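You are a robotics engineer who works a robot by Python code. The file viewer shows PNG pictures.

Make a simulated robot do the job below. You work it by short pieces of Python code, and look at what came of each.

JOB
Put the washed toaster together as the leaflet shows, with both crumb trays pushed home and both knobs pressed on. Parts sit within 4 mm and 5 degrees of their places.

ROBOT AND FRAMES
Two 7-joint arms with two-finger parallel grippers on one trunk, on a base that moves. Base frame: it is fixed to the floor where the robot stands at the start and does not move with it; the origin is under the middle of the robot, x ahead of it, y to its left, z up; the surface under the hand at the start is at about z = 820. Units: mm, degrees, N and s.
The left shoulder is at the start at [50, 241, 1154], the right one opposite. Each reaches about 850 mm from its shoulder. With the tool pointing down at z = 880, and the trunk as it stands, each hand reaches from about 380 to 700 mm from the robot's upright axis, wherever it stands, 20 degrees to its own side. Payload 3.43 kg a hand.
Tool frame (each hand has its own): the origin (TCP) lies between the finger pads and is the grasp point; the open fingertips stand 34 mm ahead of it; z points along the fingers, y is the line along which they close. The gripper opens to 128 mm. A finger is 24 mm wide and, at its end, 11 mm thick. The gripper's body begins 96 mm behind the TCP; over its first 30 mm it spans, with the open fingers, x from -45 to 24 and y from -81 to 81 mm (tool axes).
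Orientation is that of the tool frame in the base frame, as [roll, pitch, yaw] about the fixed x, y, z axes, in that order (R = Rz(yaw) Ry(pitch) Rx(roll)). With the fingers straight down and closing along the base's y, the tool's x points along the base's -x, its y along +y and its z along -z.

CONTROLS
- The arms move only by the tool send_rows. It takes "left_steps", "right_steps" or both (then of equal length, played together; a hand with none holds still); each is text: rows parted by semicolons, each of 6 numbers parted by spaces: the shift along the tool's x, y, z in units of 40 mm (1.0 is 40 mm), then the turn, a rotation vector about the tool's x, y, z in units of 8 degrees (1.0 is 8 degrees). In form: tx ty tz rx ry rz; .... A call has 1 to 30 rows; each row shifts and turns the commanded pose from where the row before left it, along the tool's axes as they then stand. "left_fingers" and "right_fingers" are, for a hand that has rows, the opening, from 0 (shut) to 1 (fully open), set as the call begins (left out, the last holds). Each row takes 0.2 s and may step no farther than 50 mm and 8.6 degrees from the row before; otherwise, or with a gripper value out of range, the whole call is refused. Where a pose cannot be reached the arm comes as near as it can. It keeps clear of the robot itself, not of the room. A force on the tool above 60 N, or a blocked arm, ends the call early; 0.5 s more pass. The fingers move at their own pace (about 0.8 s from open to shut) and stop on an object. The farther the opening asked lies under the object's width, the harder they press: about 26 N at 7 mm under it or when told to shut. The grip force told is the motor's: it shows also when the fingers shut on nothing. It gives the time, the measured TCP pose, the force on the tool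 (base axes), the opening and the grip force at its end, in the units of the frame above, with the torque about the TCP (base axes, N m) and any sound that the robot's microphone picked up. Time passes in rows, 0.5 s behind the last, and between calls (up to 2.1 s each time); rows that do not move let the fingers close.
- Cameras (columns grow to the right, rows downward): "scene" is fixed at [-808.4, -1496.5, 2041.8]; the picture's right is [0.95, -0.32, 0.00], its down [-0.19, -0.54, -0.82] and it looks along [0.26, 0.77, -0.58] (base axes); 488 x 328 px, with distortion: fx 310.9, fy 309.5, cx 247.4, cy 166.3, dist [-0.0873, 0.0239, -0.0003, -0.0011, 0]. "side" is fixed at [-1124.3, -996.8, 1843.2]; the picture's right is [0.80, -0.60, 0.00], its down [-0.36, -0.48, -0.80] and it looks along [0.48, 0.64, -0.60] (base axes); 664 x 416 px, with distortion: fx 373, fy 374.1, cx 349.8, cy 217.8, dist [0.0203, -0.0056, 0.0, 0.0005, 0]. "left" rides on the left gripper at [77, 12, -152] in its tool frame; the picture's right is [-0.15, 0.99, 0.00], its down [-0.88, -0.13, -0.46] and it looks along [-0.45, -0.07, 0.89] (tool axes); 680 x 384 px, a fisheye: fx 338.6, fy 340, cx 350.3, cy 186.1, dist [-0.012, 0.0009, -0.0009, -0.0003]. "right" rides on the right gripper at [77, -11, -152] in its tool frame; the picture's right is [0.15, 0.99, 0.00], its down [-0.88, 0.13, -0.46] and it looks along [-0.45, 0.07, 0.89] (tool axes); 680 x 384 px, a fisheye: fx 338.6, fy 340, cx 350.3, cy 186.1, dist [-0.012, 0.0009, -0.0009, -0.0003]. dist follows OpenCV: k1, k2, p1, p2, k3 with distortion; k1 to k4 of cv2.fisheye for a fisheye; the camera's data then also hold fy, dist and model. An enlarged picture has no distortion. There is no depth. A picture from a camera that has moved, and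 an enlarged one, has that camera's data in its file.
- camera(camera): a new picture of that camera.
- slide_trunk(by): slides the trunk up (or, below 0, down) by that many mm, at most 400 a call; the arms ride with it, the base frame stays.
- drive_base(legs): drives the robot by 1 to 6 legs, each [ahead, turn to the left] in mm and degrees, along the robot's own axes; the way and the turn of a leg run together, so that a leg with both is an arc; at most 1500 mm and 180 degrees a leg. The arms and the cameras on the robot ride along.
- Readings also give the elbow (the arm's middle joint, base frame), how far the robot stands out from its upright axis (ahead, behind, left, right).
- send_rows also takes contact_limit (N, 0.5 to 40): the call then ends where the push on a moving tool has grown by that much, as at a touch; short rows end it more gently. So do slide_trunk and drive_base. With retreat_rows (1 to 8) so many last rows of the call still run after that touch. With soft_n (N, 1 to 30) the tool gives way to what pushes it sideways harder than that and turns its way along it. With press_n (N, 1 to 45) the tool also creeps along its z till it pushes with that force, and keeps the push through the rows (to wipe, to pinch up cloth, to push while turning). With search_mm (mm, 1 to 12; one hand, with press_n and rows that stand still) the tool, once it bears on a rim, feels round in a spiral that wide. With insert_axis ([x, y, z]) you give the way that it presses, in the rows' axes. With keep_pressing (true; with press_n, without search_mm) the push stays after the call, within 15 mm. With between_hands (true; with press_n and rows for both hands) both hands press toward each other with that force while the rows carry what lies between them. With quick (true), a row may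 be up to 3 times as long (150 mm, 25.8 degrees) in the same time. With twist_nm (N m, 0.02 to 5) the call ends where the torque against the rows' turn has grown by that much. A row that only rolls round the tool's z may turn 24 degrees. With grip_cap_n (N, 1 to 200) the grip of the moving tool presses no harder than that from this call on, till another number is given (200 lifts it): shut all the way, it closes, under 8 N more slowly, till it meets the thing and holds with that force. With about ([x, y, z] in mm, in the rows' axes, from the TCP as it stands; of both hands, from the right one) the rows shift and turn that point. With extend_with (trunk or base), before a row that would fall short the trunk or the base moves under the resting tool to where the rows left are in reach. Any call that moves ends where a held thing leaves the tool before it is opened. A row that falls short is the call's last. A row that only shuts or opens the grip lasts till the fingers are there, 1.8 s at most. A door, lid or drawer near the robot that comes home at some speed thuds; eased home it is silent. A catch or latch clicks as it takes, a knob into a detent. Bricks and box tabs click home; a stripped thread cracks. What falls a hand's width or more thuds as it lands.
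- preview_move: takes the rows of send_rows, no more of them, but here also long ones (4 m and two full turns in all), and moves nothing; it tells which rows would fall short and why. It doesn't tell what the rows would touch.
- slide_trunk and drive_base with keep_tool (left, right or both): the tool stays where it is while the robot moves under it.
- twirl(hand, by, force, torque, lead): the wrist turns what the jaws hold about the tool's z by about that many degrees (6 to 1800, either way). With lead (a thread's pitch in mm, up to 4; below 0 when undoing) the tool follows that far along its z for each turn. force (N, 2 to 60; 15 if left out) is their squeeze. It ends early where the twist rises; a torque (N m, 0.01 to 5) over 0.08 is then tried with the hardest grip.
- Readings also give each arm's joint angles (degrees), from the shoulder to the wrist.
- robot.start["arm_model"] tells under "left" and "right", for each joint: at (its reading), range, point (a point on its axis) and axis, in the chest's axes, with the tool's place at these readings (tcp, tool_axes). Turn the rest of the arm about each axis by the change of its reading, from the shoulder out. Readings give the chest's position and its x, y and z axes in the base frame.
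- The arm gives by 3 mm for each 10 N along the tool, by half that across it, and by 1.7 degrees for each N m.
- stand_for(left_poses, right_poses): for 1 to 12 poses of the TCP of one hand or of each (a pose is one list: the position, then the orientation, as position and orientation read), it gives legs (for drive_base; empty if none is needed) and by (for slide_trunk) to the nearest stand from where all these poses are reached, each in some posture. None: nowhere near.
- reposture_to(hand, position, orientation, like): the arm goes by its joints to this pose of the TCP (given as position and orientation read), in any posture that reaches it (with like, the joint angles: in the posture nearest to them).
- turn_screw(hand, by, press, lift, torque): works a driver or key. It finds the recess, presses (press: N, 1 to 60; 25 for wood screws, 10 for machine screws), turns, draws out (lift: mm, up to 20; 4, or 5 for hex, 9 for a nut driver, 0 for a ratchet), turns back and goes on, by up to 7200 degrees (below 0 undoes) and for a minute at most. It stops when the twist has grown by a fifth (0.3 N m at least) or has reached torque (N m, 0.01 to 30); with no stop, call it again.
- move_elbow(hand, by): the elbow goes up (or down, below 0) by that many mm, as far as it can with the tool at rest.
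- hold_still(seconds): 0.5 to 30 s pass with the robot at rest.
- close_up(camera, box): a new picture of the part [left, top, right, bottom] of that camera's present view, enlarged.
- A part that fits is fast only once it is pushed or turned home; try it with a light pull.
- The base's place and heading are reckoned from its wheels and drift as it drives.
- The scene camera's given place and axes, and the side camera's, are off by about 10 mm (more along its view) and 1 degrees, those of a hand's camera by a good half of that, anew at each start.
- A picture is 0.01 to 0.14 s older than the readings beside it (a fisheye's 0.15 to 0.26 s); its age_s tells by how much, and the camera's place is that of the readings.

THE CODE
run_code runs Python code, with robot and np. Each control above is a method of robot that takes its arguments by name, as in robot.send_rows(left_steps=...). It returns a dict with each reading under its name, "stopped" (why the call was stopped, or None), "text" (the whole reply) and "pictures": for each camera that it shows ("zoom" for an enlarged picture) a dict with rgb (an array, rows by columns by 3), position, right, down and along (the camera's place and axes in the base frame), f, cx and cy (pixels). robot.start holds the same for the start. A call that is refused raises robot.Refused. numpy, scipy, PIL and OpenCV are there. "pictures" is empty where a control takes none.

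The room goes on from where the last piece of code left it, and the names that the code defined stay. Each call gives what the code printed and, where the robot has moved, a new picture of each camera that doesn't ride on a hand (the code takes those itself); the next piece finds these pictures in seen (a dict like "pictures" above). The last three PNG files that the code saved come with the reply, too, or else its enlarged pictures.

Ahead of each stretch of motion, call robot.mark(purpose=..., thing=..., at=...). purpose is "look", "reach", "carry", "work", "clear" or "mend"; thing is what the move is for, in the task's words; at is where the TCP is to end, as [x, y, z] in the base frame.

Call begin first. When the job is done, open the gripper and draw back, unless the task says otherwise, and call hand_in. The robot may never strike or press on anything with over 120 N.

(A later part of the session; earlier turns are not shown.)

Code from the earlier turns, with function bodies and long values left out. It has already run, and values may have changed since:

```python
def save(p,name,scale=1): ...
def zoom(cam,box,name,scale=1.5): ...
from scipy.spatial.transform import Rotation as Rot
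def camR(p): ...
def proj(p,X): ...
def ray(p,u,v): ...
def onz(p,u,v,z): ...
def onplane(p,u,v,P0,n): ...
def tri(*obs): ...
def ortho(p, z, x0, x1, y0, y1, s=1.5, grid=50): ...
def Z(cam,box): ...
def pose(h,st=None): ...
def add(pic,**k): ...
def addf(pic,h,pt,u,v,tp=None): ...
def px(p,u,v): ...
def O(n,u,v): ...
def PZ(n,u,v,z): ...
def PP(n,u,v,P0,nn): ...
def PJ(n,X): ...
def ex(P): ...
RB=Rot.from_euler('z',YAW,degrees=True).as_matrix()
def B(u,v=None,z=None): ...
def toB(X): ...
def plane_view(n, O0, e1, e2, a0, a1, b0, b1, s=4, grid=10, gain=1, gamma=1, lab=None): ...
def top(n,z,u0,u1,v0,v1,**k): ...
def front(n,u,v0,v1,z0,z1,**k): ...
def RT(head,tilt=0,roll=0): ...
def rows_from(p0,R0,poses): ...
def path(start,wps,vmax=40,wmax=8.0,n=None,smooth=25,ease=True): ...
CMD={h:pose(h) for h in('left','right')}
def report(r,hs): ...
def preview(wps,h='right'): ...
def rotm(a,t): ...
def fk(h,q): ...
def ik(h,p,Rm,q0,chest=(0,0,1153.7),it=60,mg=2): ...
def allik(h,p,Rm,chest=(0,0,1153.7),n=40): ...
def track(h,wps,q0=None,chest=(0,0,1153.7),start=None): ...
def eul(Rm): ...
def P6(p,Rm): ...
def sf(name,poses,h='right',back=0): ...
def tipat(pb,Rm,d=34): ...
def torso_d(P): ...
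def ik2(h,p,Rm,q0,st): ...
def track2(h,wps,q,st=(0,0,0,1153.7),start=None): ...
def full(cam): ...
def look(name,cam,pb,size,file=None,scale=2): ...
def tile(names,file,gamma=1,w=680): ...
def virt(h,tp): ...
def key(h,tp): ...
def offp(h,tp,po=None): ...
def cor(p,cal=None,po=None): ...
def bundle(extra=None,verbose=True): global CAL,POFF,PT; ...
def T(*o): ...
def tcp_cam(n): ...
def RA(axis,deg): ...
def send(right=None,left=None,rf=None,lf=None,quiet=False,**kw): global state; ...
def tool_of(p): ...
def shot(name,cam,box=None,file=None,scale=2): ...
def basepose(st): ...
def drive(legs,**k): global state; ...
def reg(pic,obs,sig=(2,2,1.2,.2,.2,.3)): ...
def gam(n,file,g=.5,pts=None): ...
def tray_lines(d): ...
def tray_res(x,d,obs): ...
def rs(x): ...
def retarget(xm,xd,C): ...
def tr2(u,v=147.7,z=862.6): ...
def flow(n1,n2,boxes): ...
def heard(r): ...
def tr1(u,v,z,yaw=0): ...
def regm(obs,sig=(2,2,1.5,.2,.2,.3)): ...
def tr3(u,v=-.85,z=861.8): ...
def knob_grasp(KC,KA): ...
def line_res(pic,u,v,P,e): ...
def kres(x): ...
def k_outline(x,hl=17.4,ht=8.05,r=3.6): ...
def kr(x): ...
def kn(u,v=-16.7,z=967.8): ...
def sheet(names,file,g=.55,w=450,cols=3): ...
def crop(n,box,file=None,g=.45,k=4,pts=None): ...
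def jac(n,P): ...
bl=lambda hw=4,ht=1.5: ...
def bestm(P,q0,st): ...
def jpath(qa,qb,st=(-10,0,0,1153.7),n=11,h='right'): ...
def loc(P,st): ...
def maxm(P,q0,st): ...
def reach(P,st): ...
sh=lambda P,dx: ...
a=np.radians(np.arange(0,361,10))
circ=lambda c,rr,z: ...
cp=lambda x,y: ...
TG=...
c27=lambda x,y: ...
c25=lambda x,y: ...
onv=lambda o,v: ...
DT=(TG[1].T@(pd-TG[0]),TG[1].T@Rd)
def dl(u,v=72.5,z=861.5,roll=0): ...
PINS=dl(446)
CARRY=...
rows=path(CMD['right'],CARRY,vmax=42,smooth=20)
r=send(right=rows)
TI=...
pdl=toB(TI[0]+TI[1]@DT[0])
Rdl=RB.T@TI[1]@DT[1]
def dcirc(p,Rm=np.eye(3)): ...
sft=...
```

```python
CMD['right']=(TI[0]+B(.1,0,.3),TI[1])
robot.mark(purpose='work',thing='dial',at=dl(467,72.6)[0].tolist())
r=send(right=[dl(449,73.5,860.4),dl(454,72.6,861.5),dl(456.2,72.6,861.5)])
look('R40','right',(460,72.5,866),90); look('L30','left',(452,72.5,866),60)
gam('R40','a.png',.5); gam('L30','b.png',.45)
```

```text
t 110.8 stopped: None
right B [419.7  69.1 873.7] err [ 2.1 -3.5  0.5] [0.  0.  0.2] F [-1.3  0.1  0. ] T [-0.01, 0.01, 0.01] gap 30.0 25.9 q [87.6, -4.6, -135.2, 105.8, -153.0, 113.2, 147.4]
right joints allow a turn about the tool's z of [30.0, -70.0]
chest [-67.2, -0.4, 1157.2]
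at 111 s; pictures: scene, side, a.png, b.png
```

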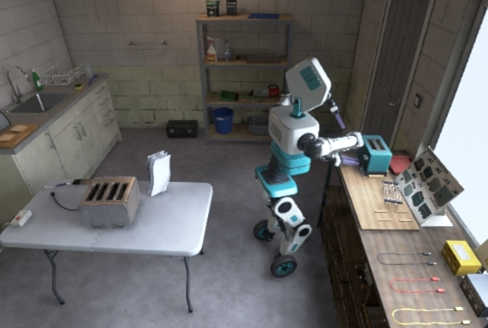

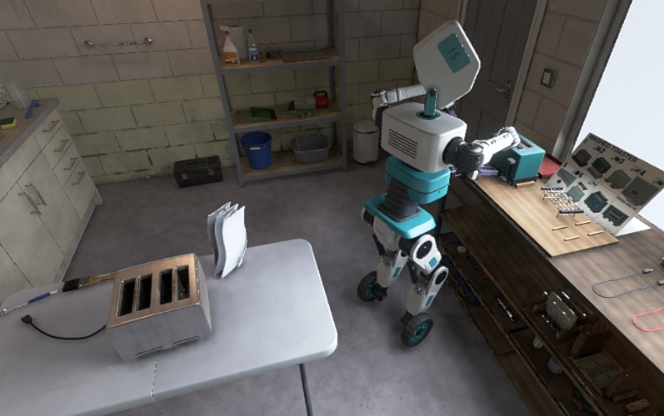

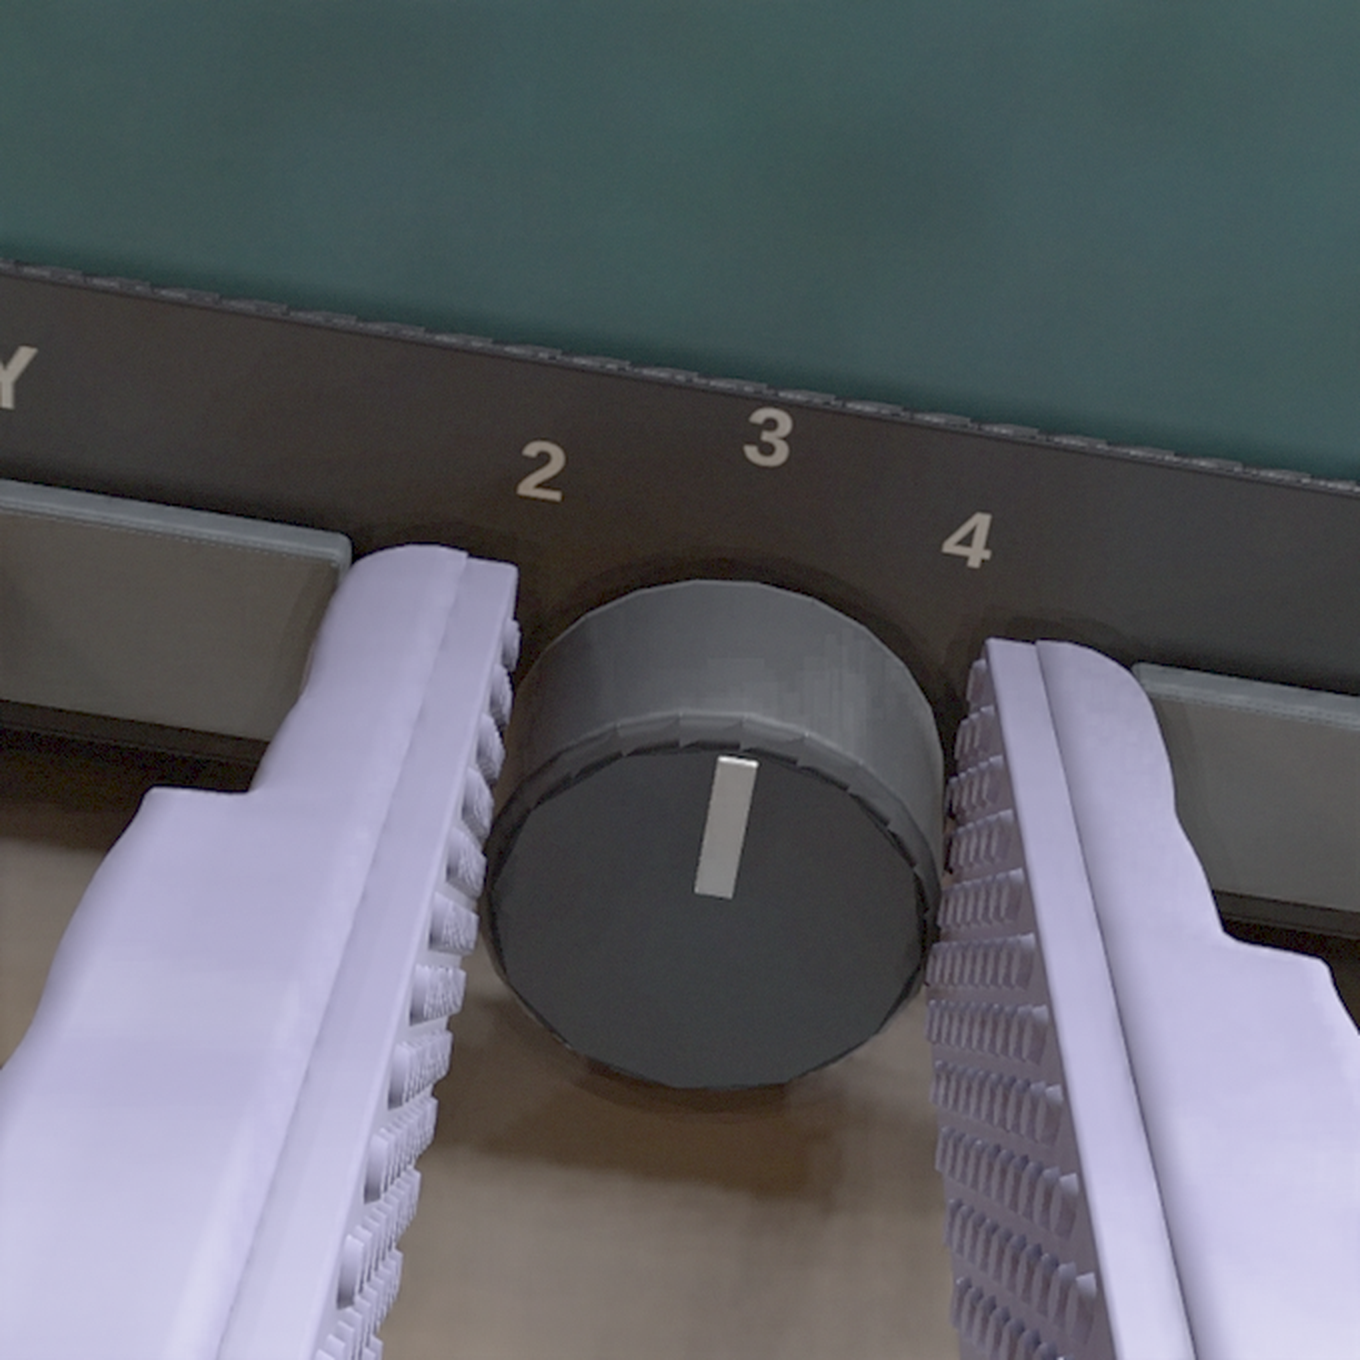

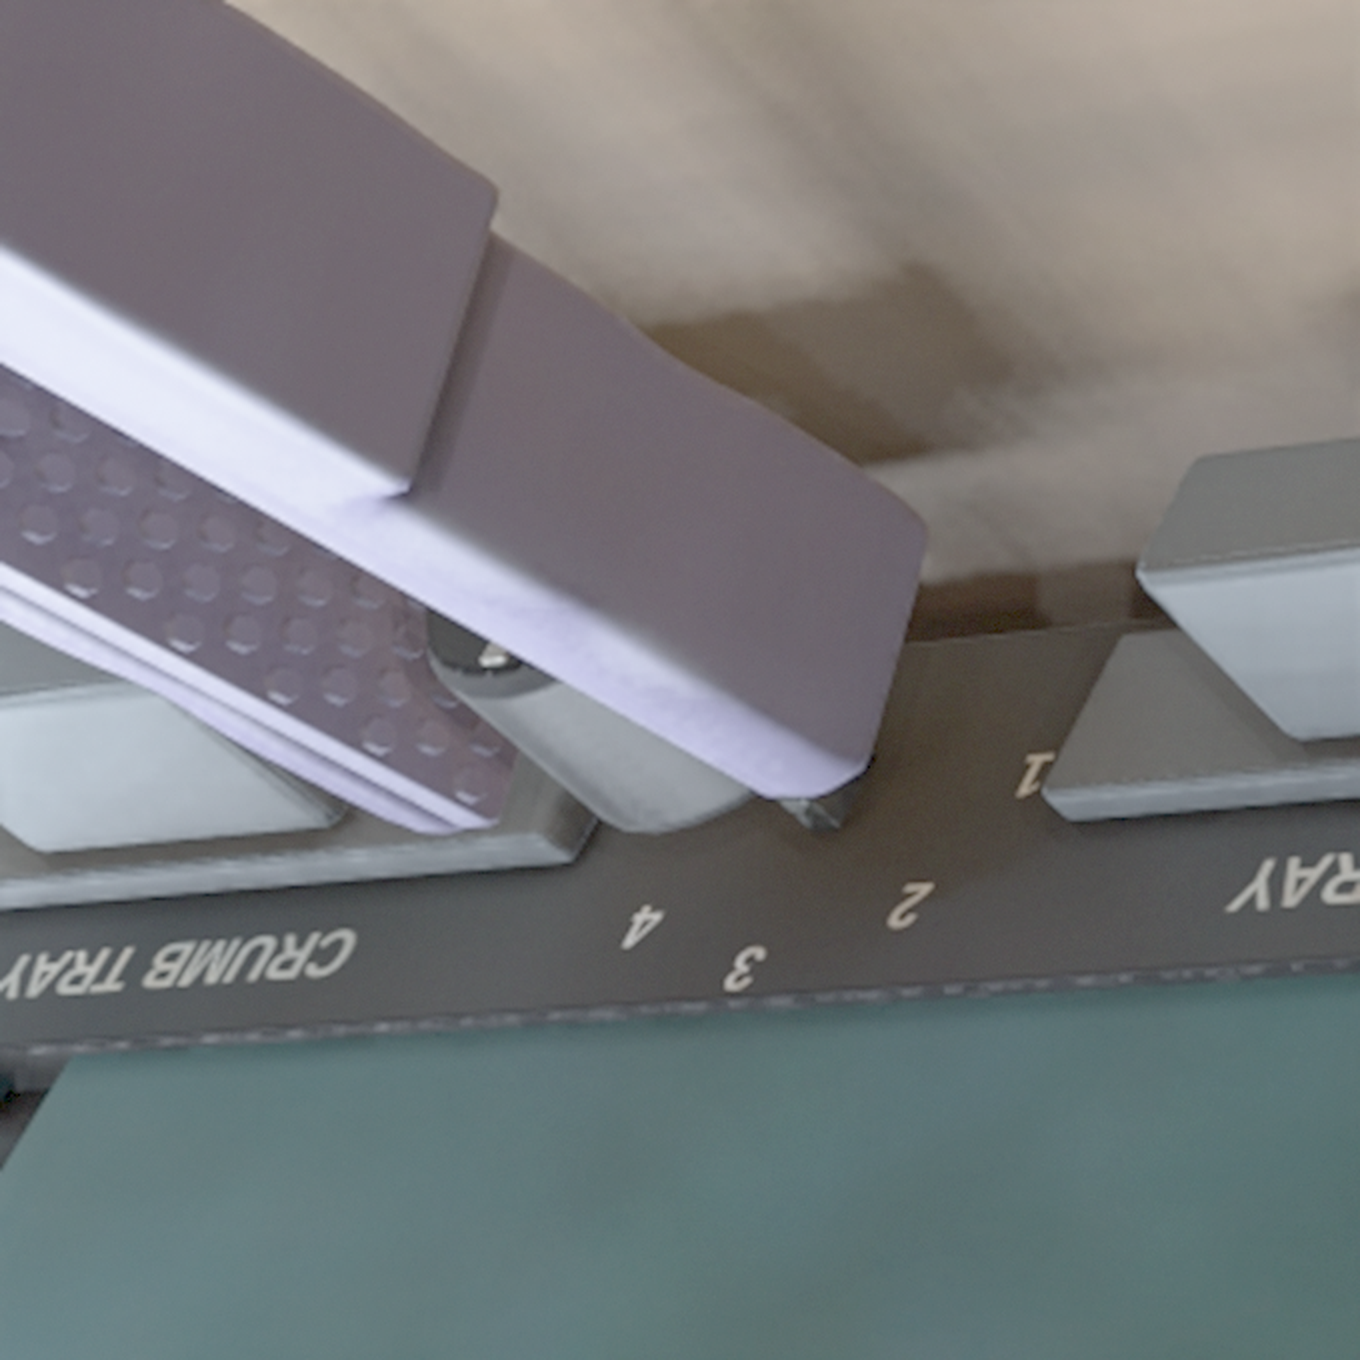

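```python
TI2=regm([('R40','g2',542,471),('R40','g3',768,437),('R40','g4',967,540)],sig=(3,3,2,.25,.25,.3))
regm([('L30','g1',1033,775),('L30','g2',911,905),('L30','g3',746,968),('L30','g4',643,927)],sig=(3,3,1.5,.2,.2,.3))
pdl=toB(TI2[0]+TI2[1]@DT[0]); Rdl=RB.T@TI2[1]@DT[1]; print('dial from right cam',pdl,Rot.from_matrix(Rdl).as_euler('xyz',degrees=True))
m=T(('R40',738,760),('L30',492,661)); print('marker outer',m,'-> centre',m[0]-Rdl@[-18.4,0,13.9])
crop('L30',(380,540,1000,1000),'a.png',k=2.2,pts=dcirc(pdl,Rdl)+sft)
```

```text
reg off [-3.1  2.7 -1.3] [-0.03, 0.01, 0.04] rms 0.31 tcp [417.9  71.8 871.4]
reg off [-0.   1.8 -0.6] [0.08, 0.01, -0.01] rms 0.19 tcp [ 378.1  363.2 1007.7]
dial from right cam [456.4  72.  859.7] [-0.1  0.   0.3]
marker outer (array([437.8,  72.1, 873.6]), [0.1, 0.1]) -> centre [456.2  72.2 859.7]
at 111 s; pictures: a.png
```

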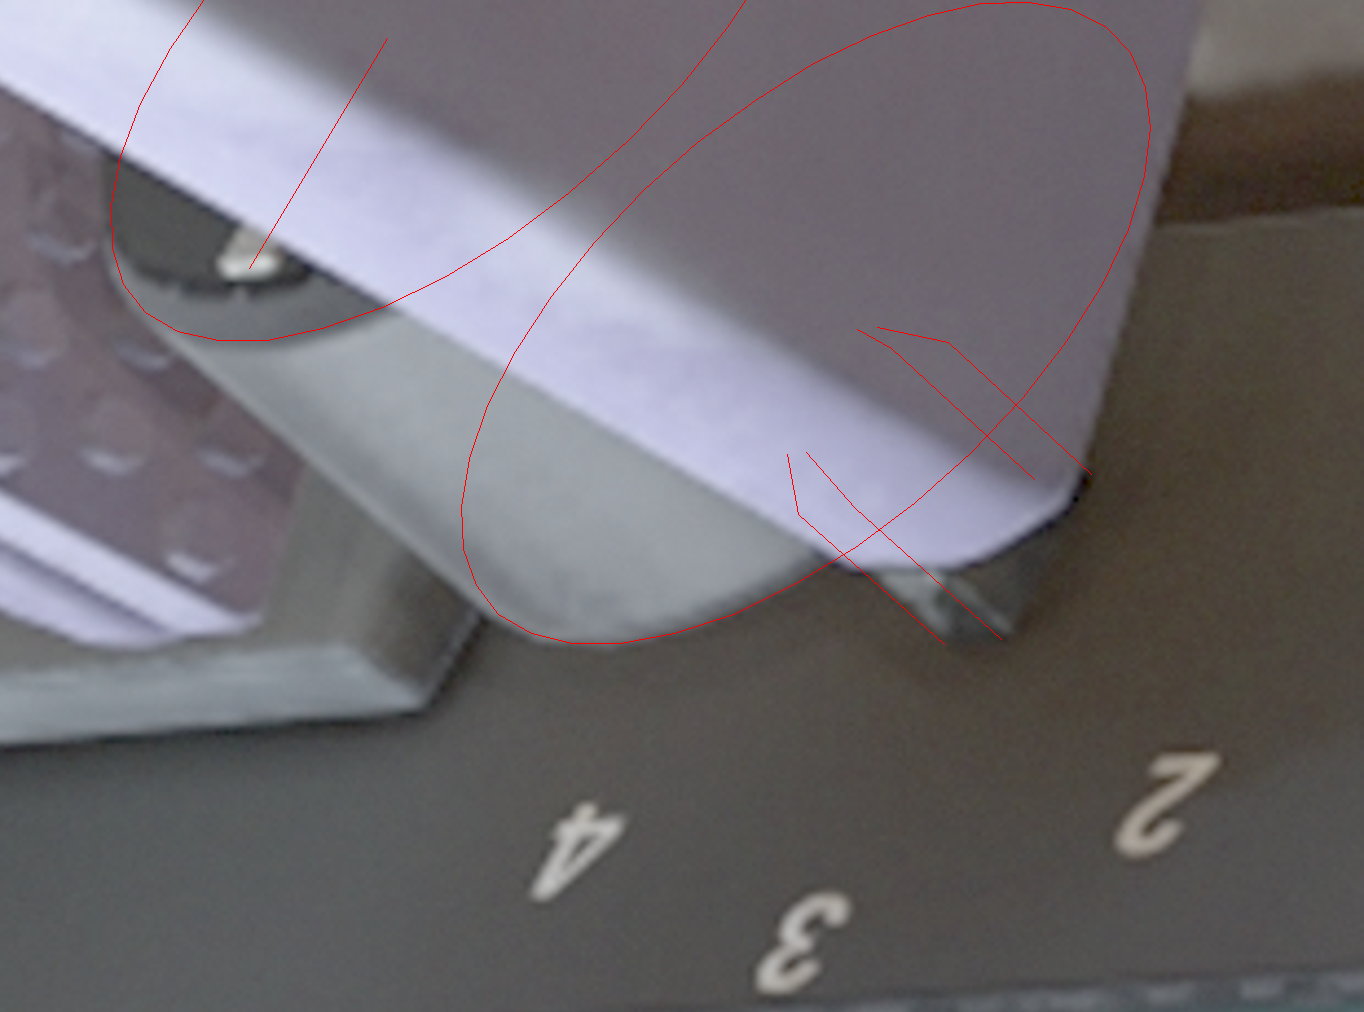

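```python
CMD['right']=dl(456.3,72.1,859.8)
r=send(right=[dl(456.8,72.6,861.5),dl(457.6,72.6,861.5)],quiet=True)
look('R41','right',(460,72.5,866),90); look('L31','left',(452,72.5,866),60)
ax=(CMD['right'][1].T@B(1,0,0))
r=send(right=[CMD['right']]*3,press_n=12,search_mm=3,insert_axis=ax.tolist()); heard(r)
look('R42','right',(460,72.5,866),90); look('L32','left',(455,72.5,866),60)
gam('R42','a.png',.5); gam('L32','b.png',.45)
```

```text
t 113.6 stopped: stopped in row 3 (right hand): it sank and bears again, or is held from two sides; the commanded pose is now the measured one
right B [431.1  71.1 874. ] err [0. 0. 0.] [ 0.1  0.2 -0.1] F [-4.1 -0.7  1.8] T [-0.01, -0.04, 0.02] gap 30.0 26.7 q [88.2, -3.7, -134.9, 104.7, -153.1, 111.4, 146.4]
left_mean force [0.14, -0.03, -0.06]
right_mean force [-4.89, 1.6, -0.11]
right joints allow a turn about the tool's z of [30.0, -330.0]
the right tool went since the first touch [1.7, -0.1, -0.2]
heard snap
stopped in row 3 (right hand) it sank and bears again, or is held from two sides; the commanded pose is now the measured one
chest [-67.6, -0.3, 1157.2]
   extra: ['the right tool went since the first touch: [1.7, -0.1, -0.2]', 'heard: snap', 'stopped in row 3 (right hand): it sank and bears again, or is held from two sides; the commanded pose is now the measured one']
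at 114 s; pictures: scene, side, a.png, b.png
```

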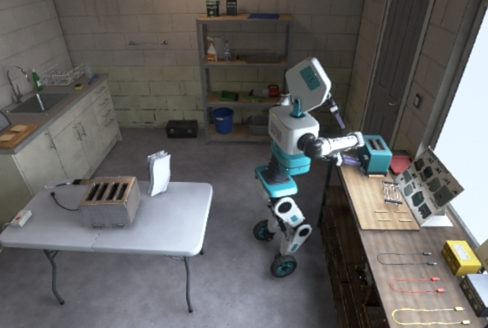

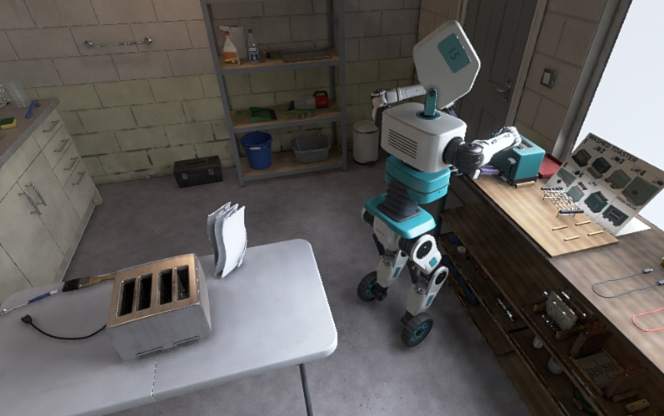

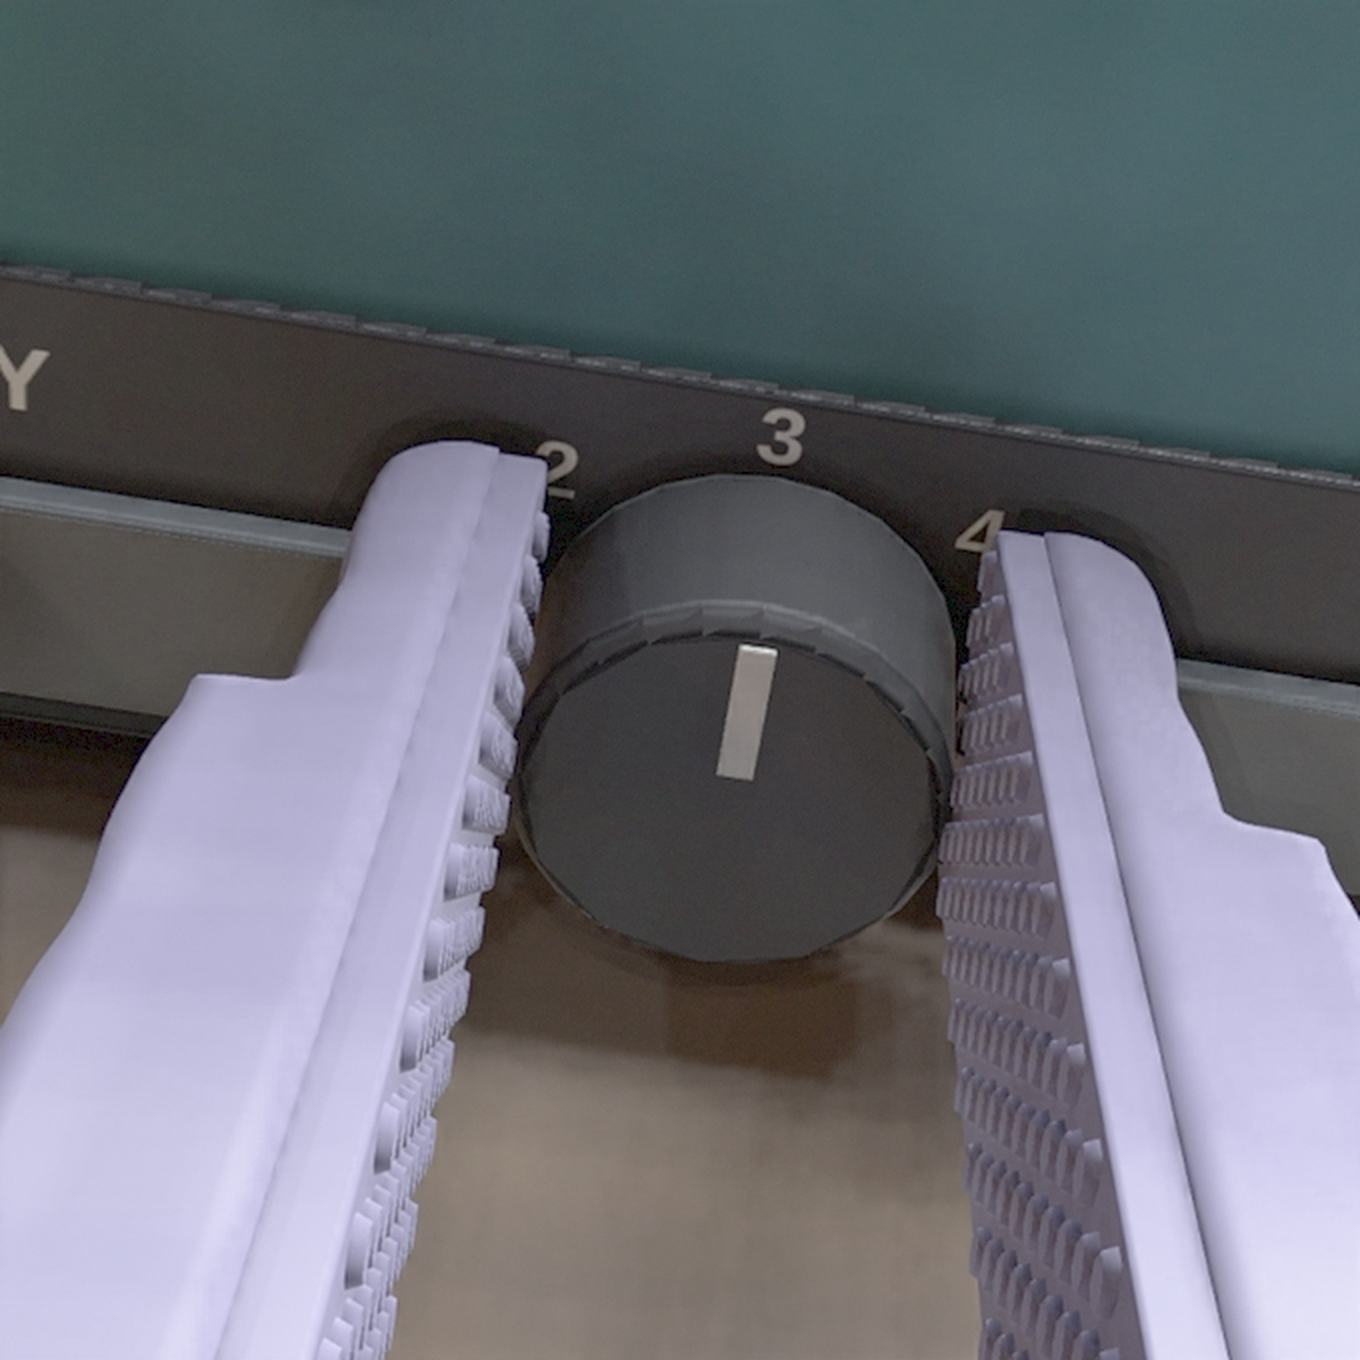

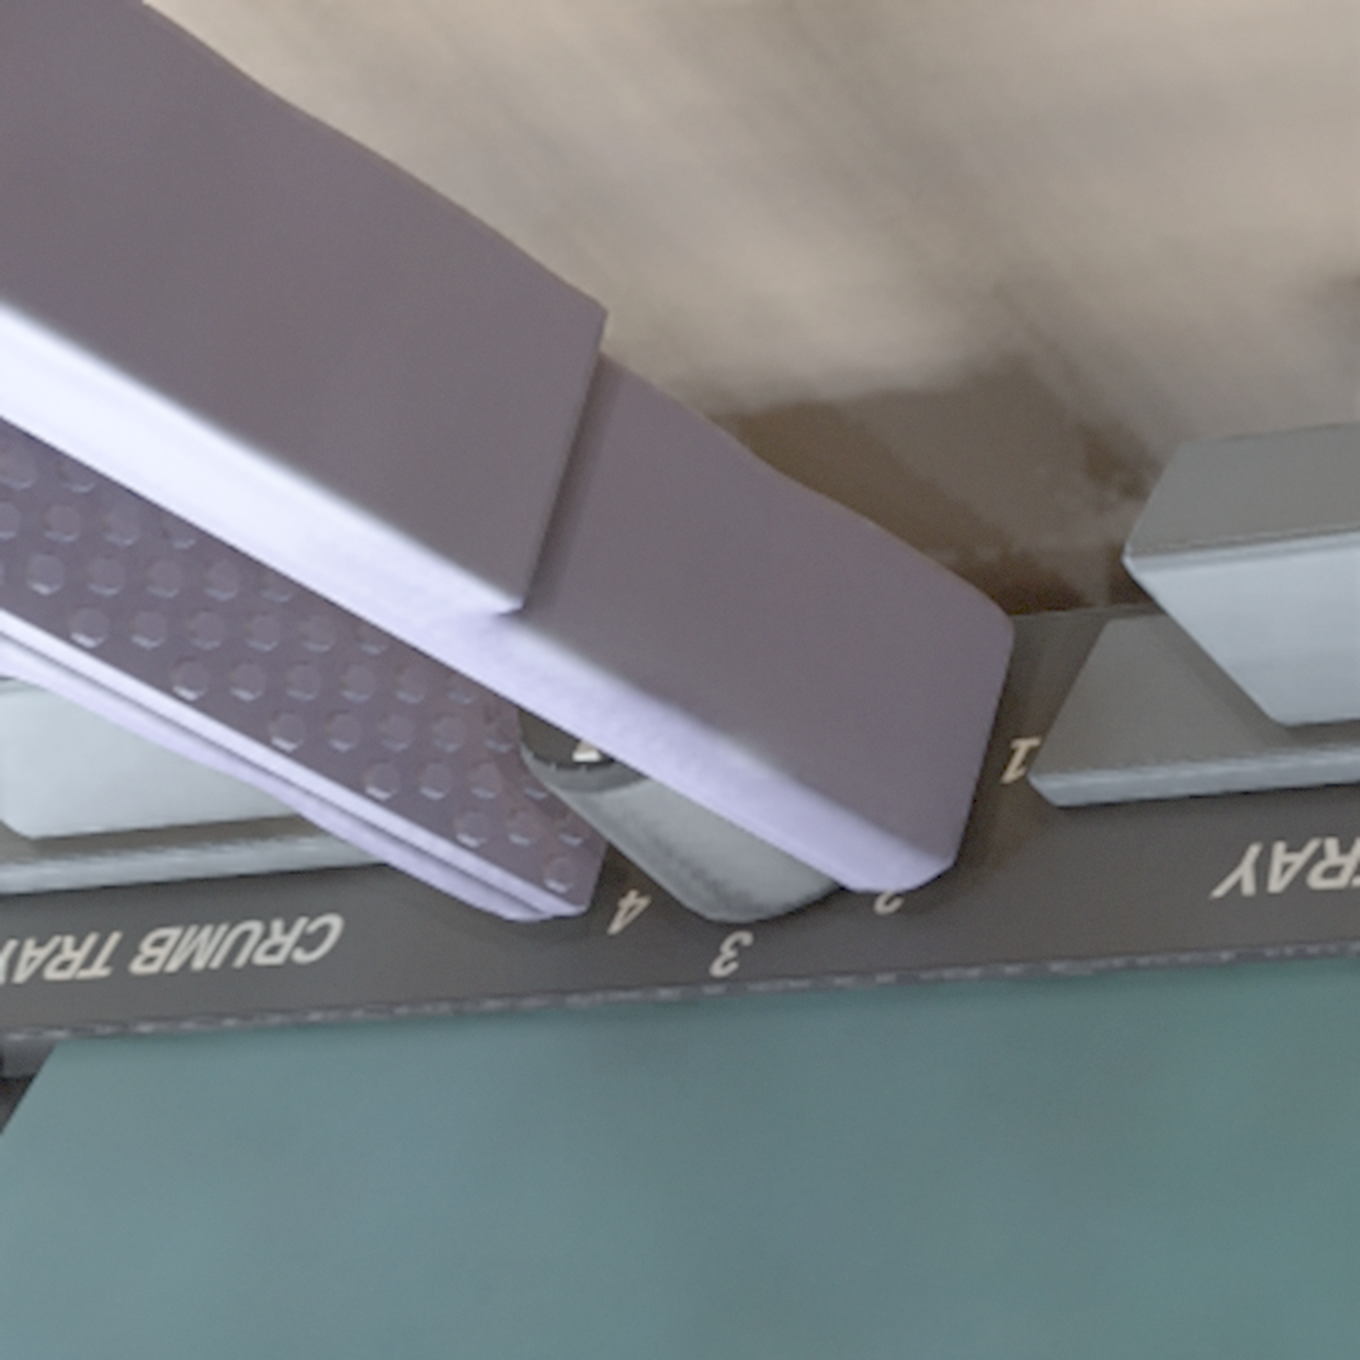

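```python
C=CMD['right']
robot.mark(purpose='work',thing='dial',at=(C[0]+B(-5.2,0,0)).tolist())
r=send(right=[(C[0]+B(-d,0,0),C[1]) for d in (1.8,3.6,5.2,5.2,5.2,5.2)]); heard(r)
look('R43','right',(460,72.5,866),90); look('L33','left',(455,72.5,866),60)
gam('R43','a.png',.5); gam('L33','b.png',.45)
```

```text
t 114.9 stopped: None
right B [429.1  70.7 874. ] err [ 3.1 -0.5  0. ] [ 0.1  0.1 -0.2] F [3.  0.  1.7] T [0.03, -0.02, 0.13] gap 30.0 26.1 q [88.1, -3.9, -134.9, 105.0, -153.2, 111.9, 146.6]
left_mean force [0.34, -0.08, 0.14]
right_mean force [3.56, -0.89, 1.77]
right joints allow a turn about the tool's z of [30.0, -330.0]
chest [-67.1, -0.4, 1157.2]
   extra: []
at 115 s; pictures: scene, side, a.png, b.png
```

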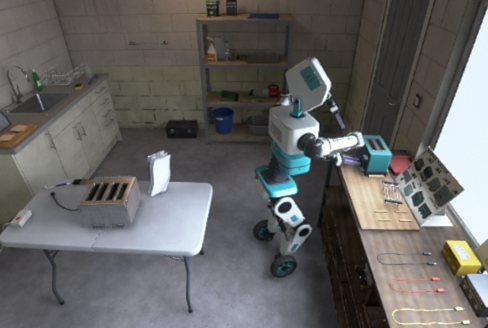

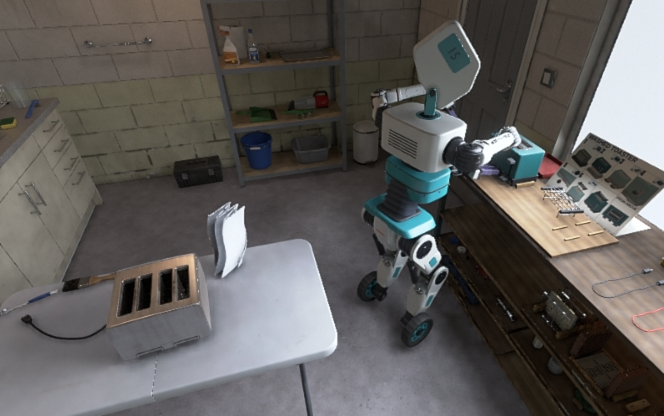

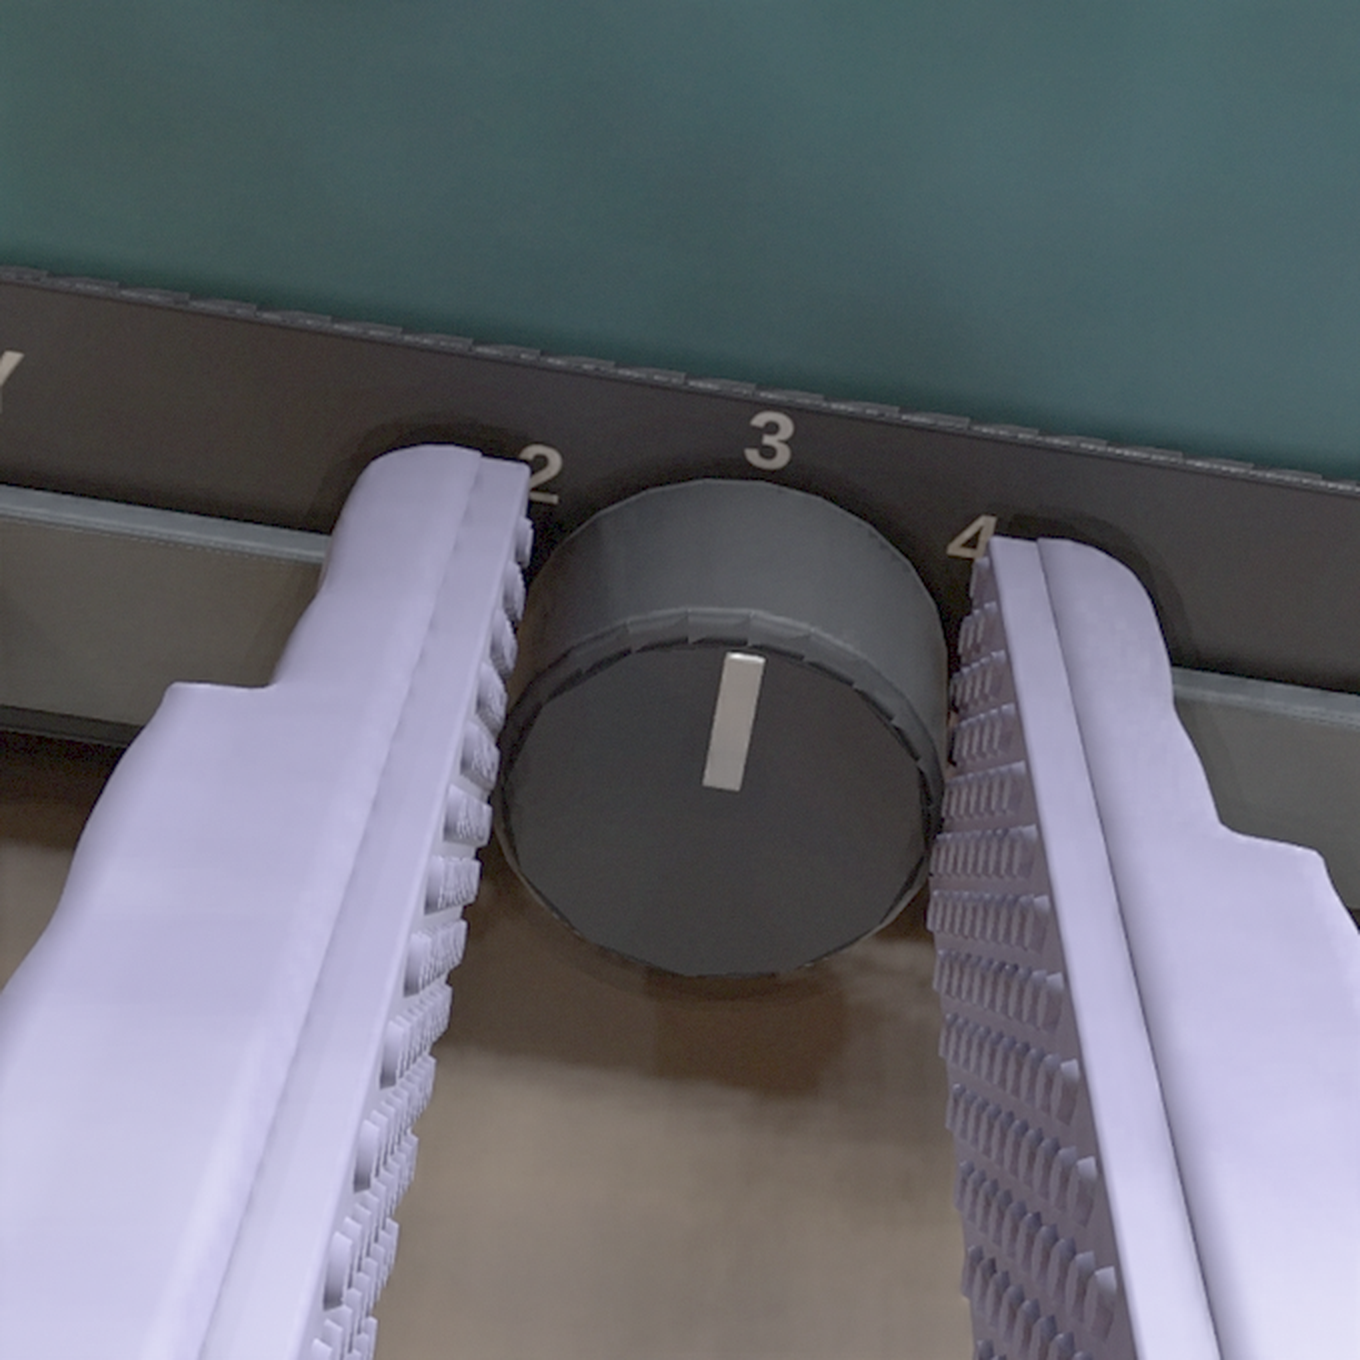

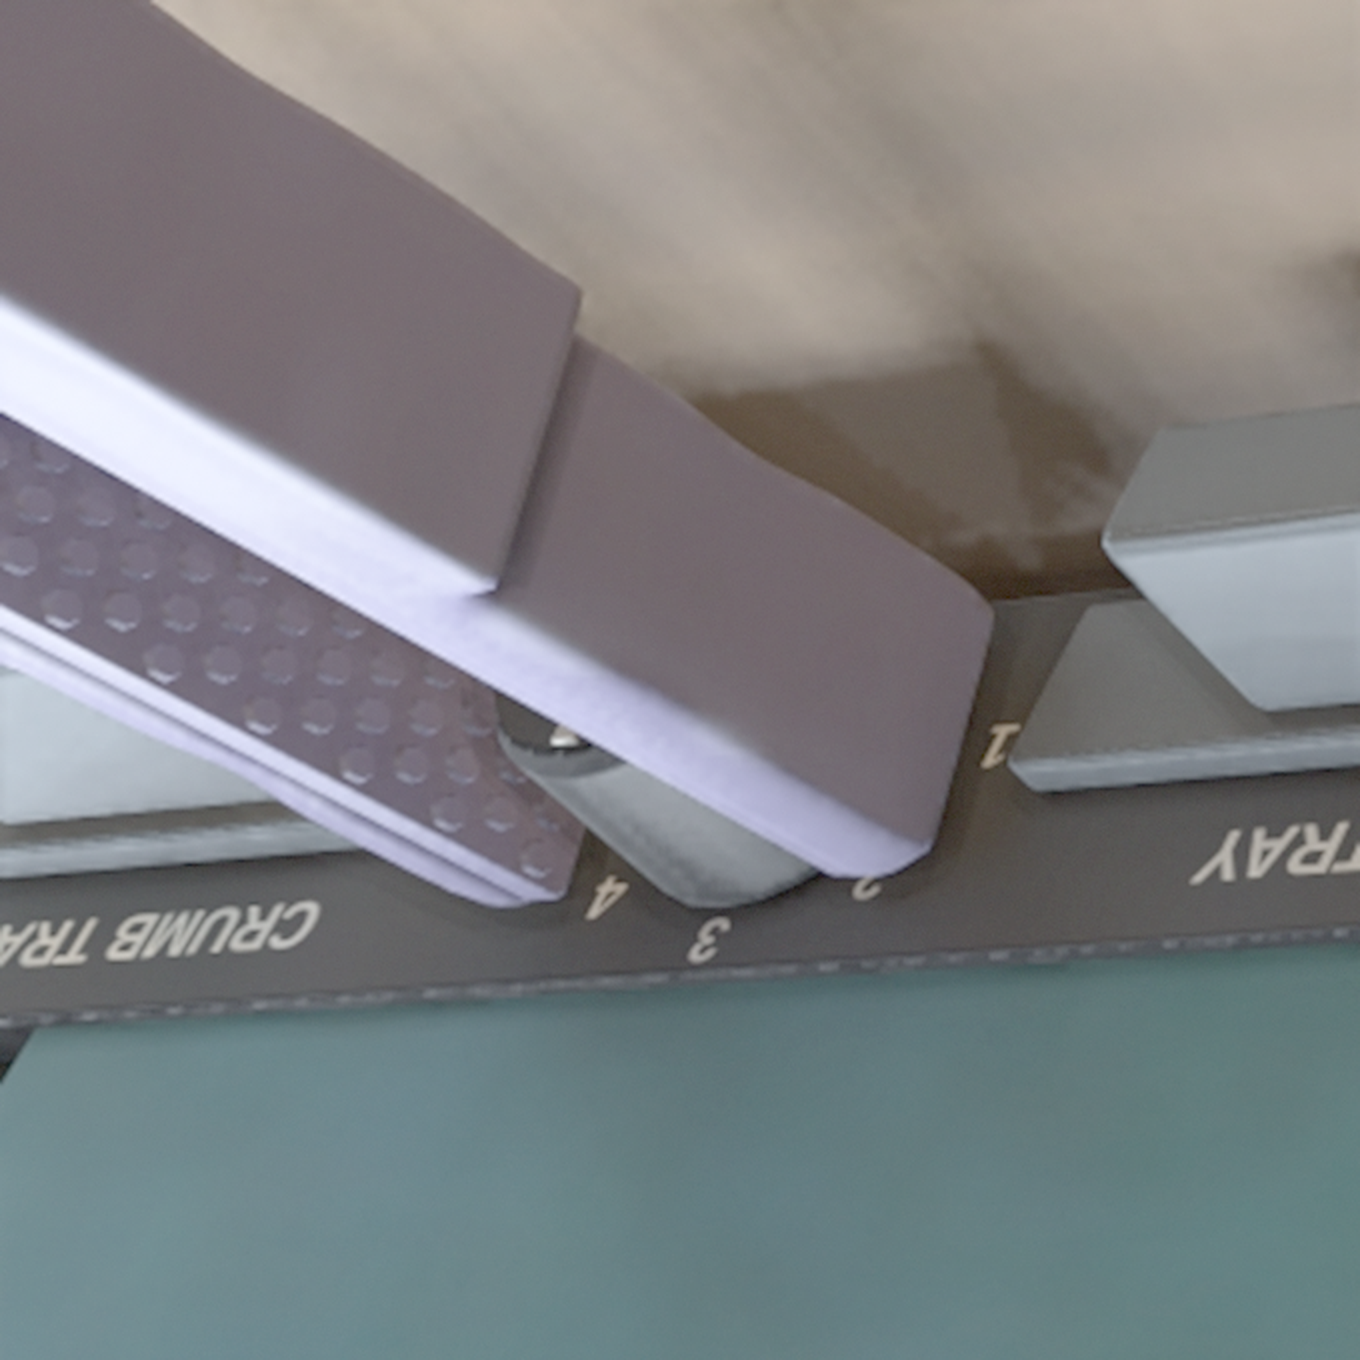

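```python
gam('R36','a.png',.8); gam('R38','b.png',.8); gam('L28','c.png',.7)
for n in ('Afl','Afr','Anl','Anr','Bfl','Bfr','Bnl','Bnr','Cfl','Cfr','Cnl','Cnr','bFR','bNR'): print(n,toB(PT[n]),np.round(PJ('R36',PT[n])),np.round(PJ('R37',PT[n])))
```

```text
Afl [ 509.9 -384.1  843.6] [849. 966.] [884. 946.]
Afr [ 509.9 -391.6  843.2] [862. 969.] [900. 950.]
Anl [ 440.2 -383.9  843.2] [ 846. 1050.] [ 885. 1062.]
Anr [ 440.2 -391.5  843. ] [ 857. 1052.] [ 898. 1065.]
Bfl [ 625.  -384.4  844.5] [857. 762.] [882. 648.]
Bfr [ 625.8 -391.3  843.5] [873. 764.] [902. 651.]
Bnl [ 555.5 -384.2  843.5] [852. 898.] [884. 849.]
Bnr [ 555.3 -391.9  843.3] [866. 901.] [901. 853.]
Cfl [ 625.  -454.4  843.8] [1001.  800.] [1067.  704.]
Cfr [ 625.  -461.8  843.9] [1016.  804.] [1086.  710.]
Cnl [ 555.5 -454.3  843.2] [975. 926.] [1038.  889.]
Cnr [ 555.6 -462.1  843.4] [988. 929.] [1055.  893.]
bFR [ 649.3 -520.5  835.8] [1144.  779.] [1249.  679.]
bNR [ 329.7 -519.1  835.8] [1001. 1169.] [1076. 1221.]
at 115 s; pictures: a.png, b.png, c.png
```

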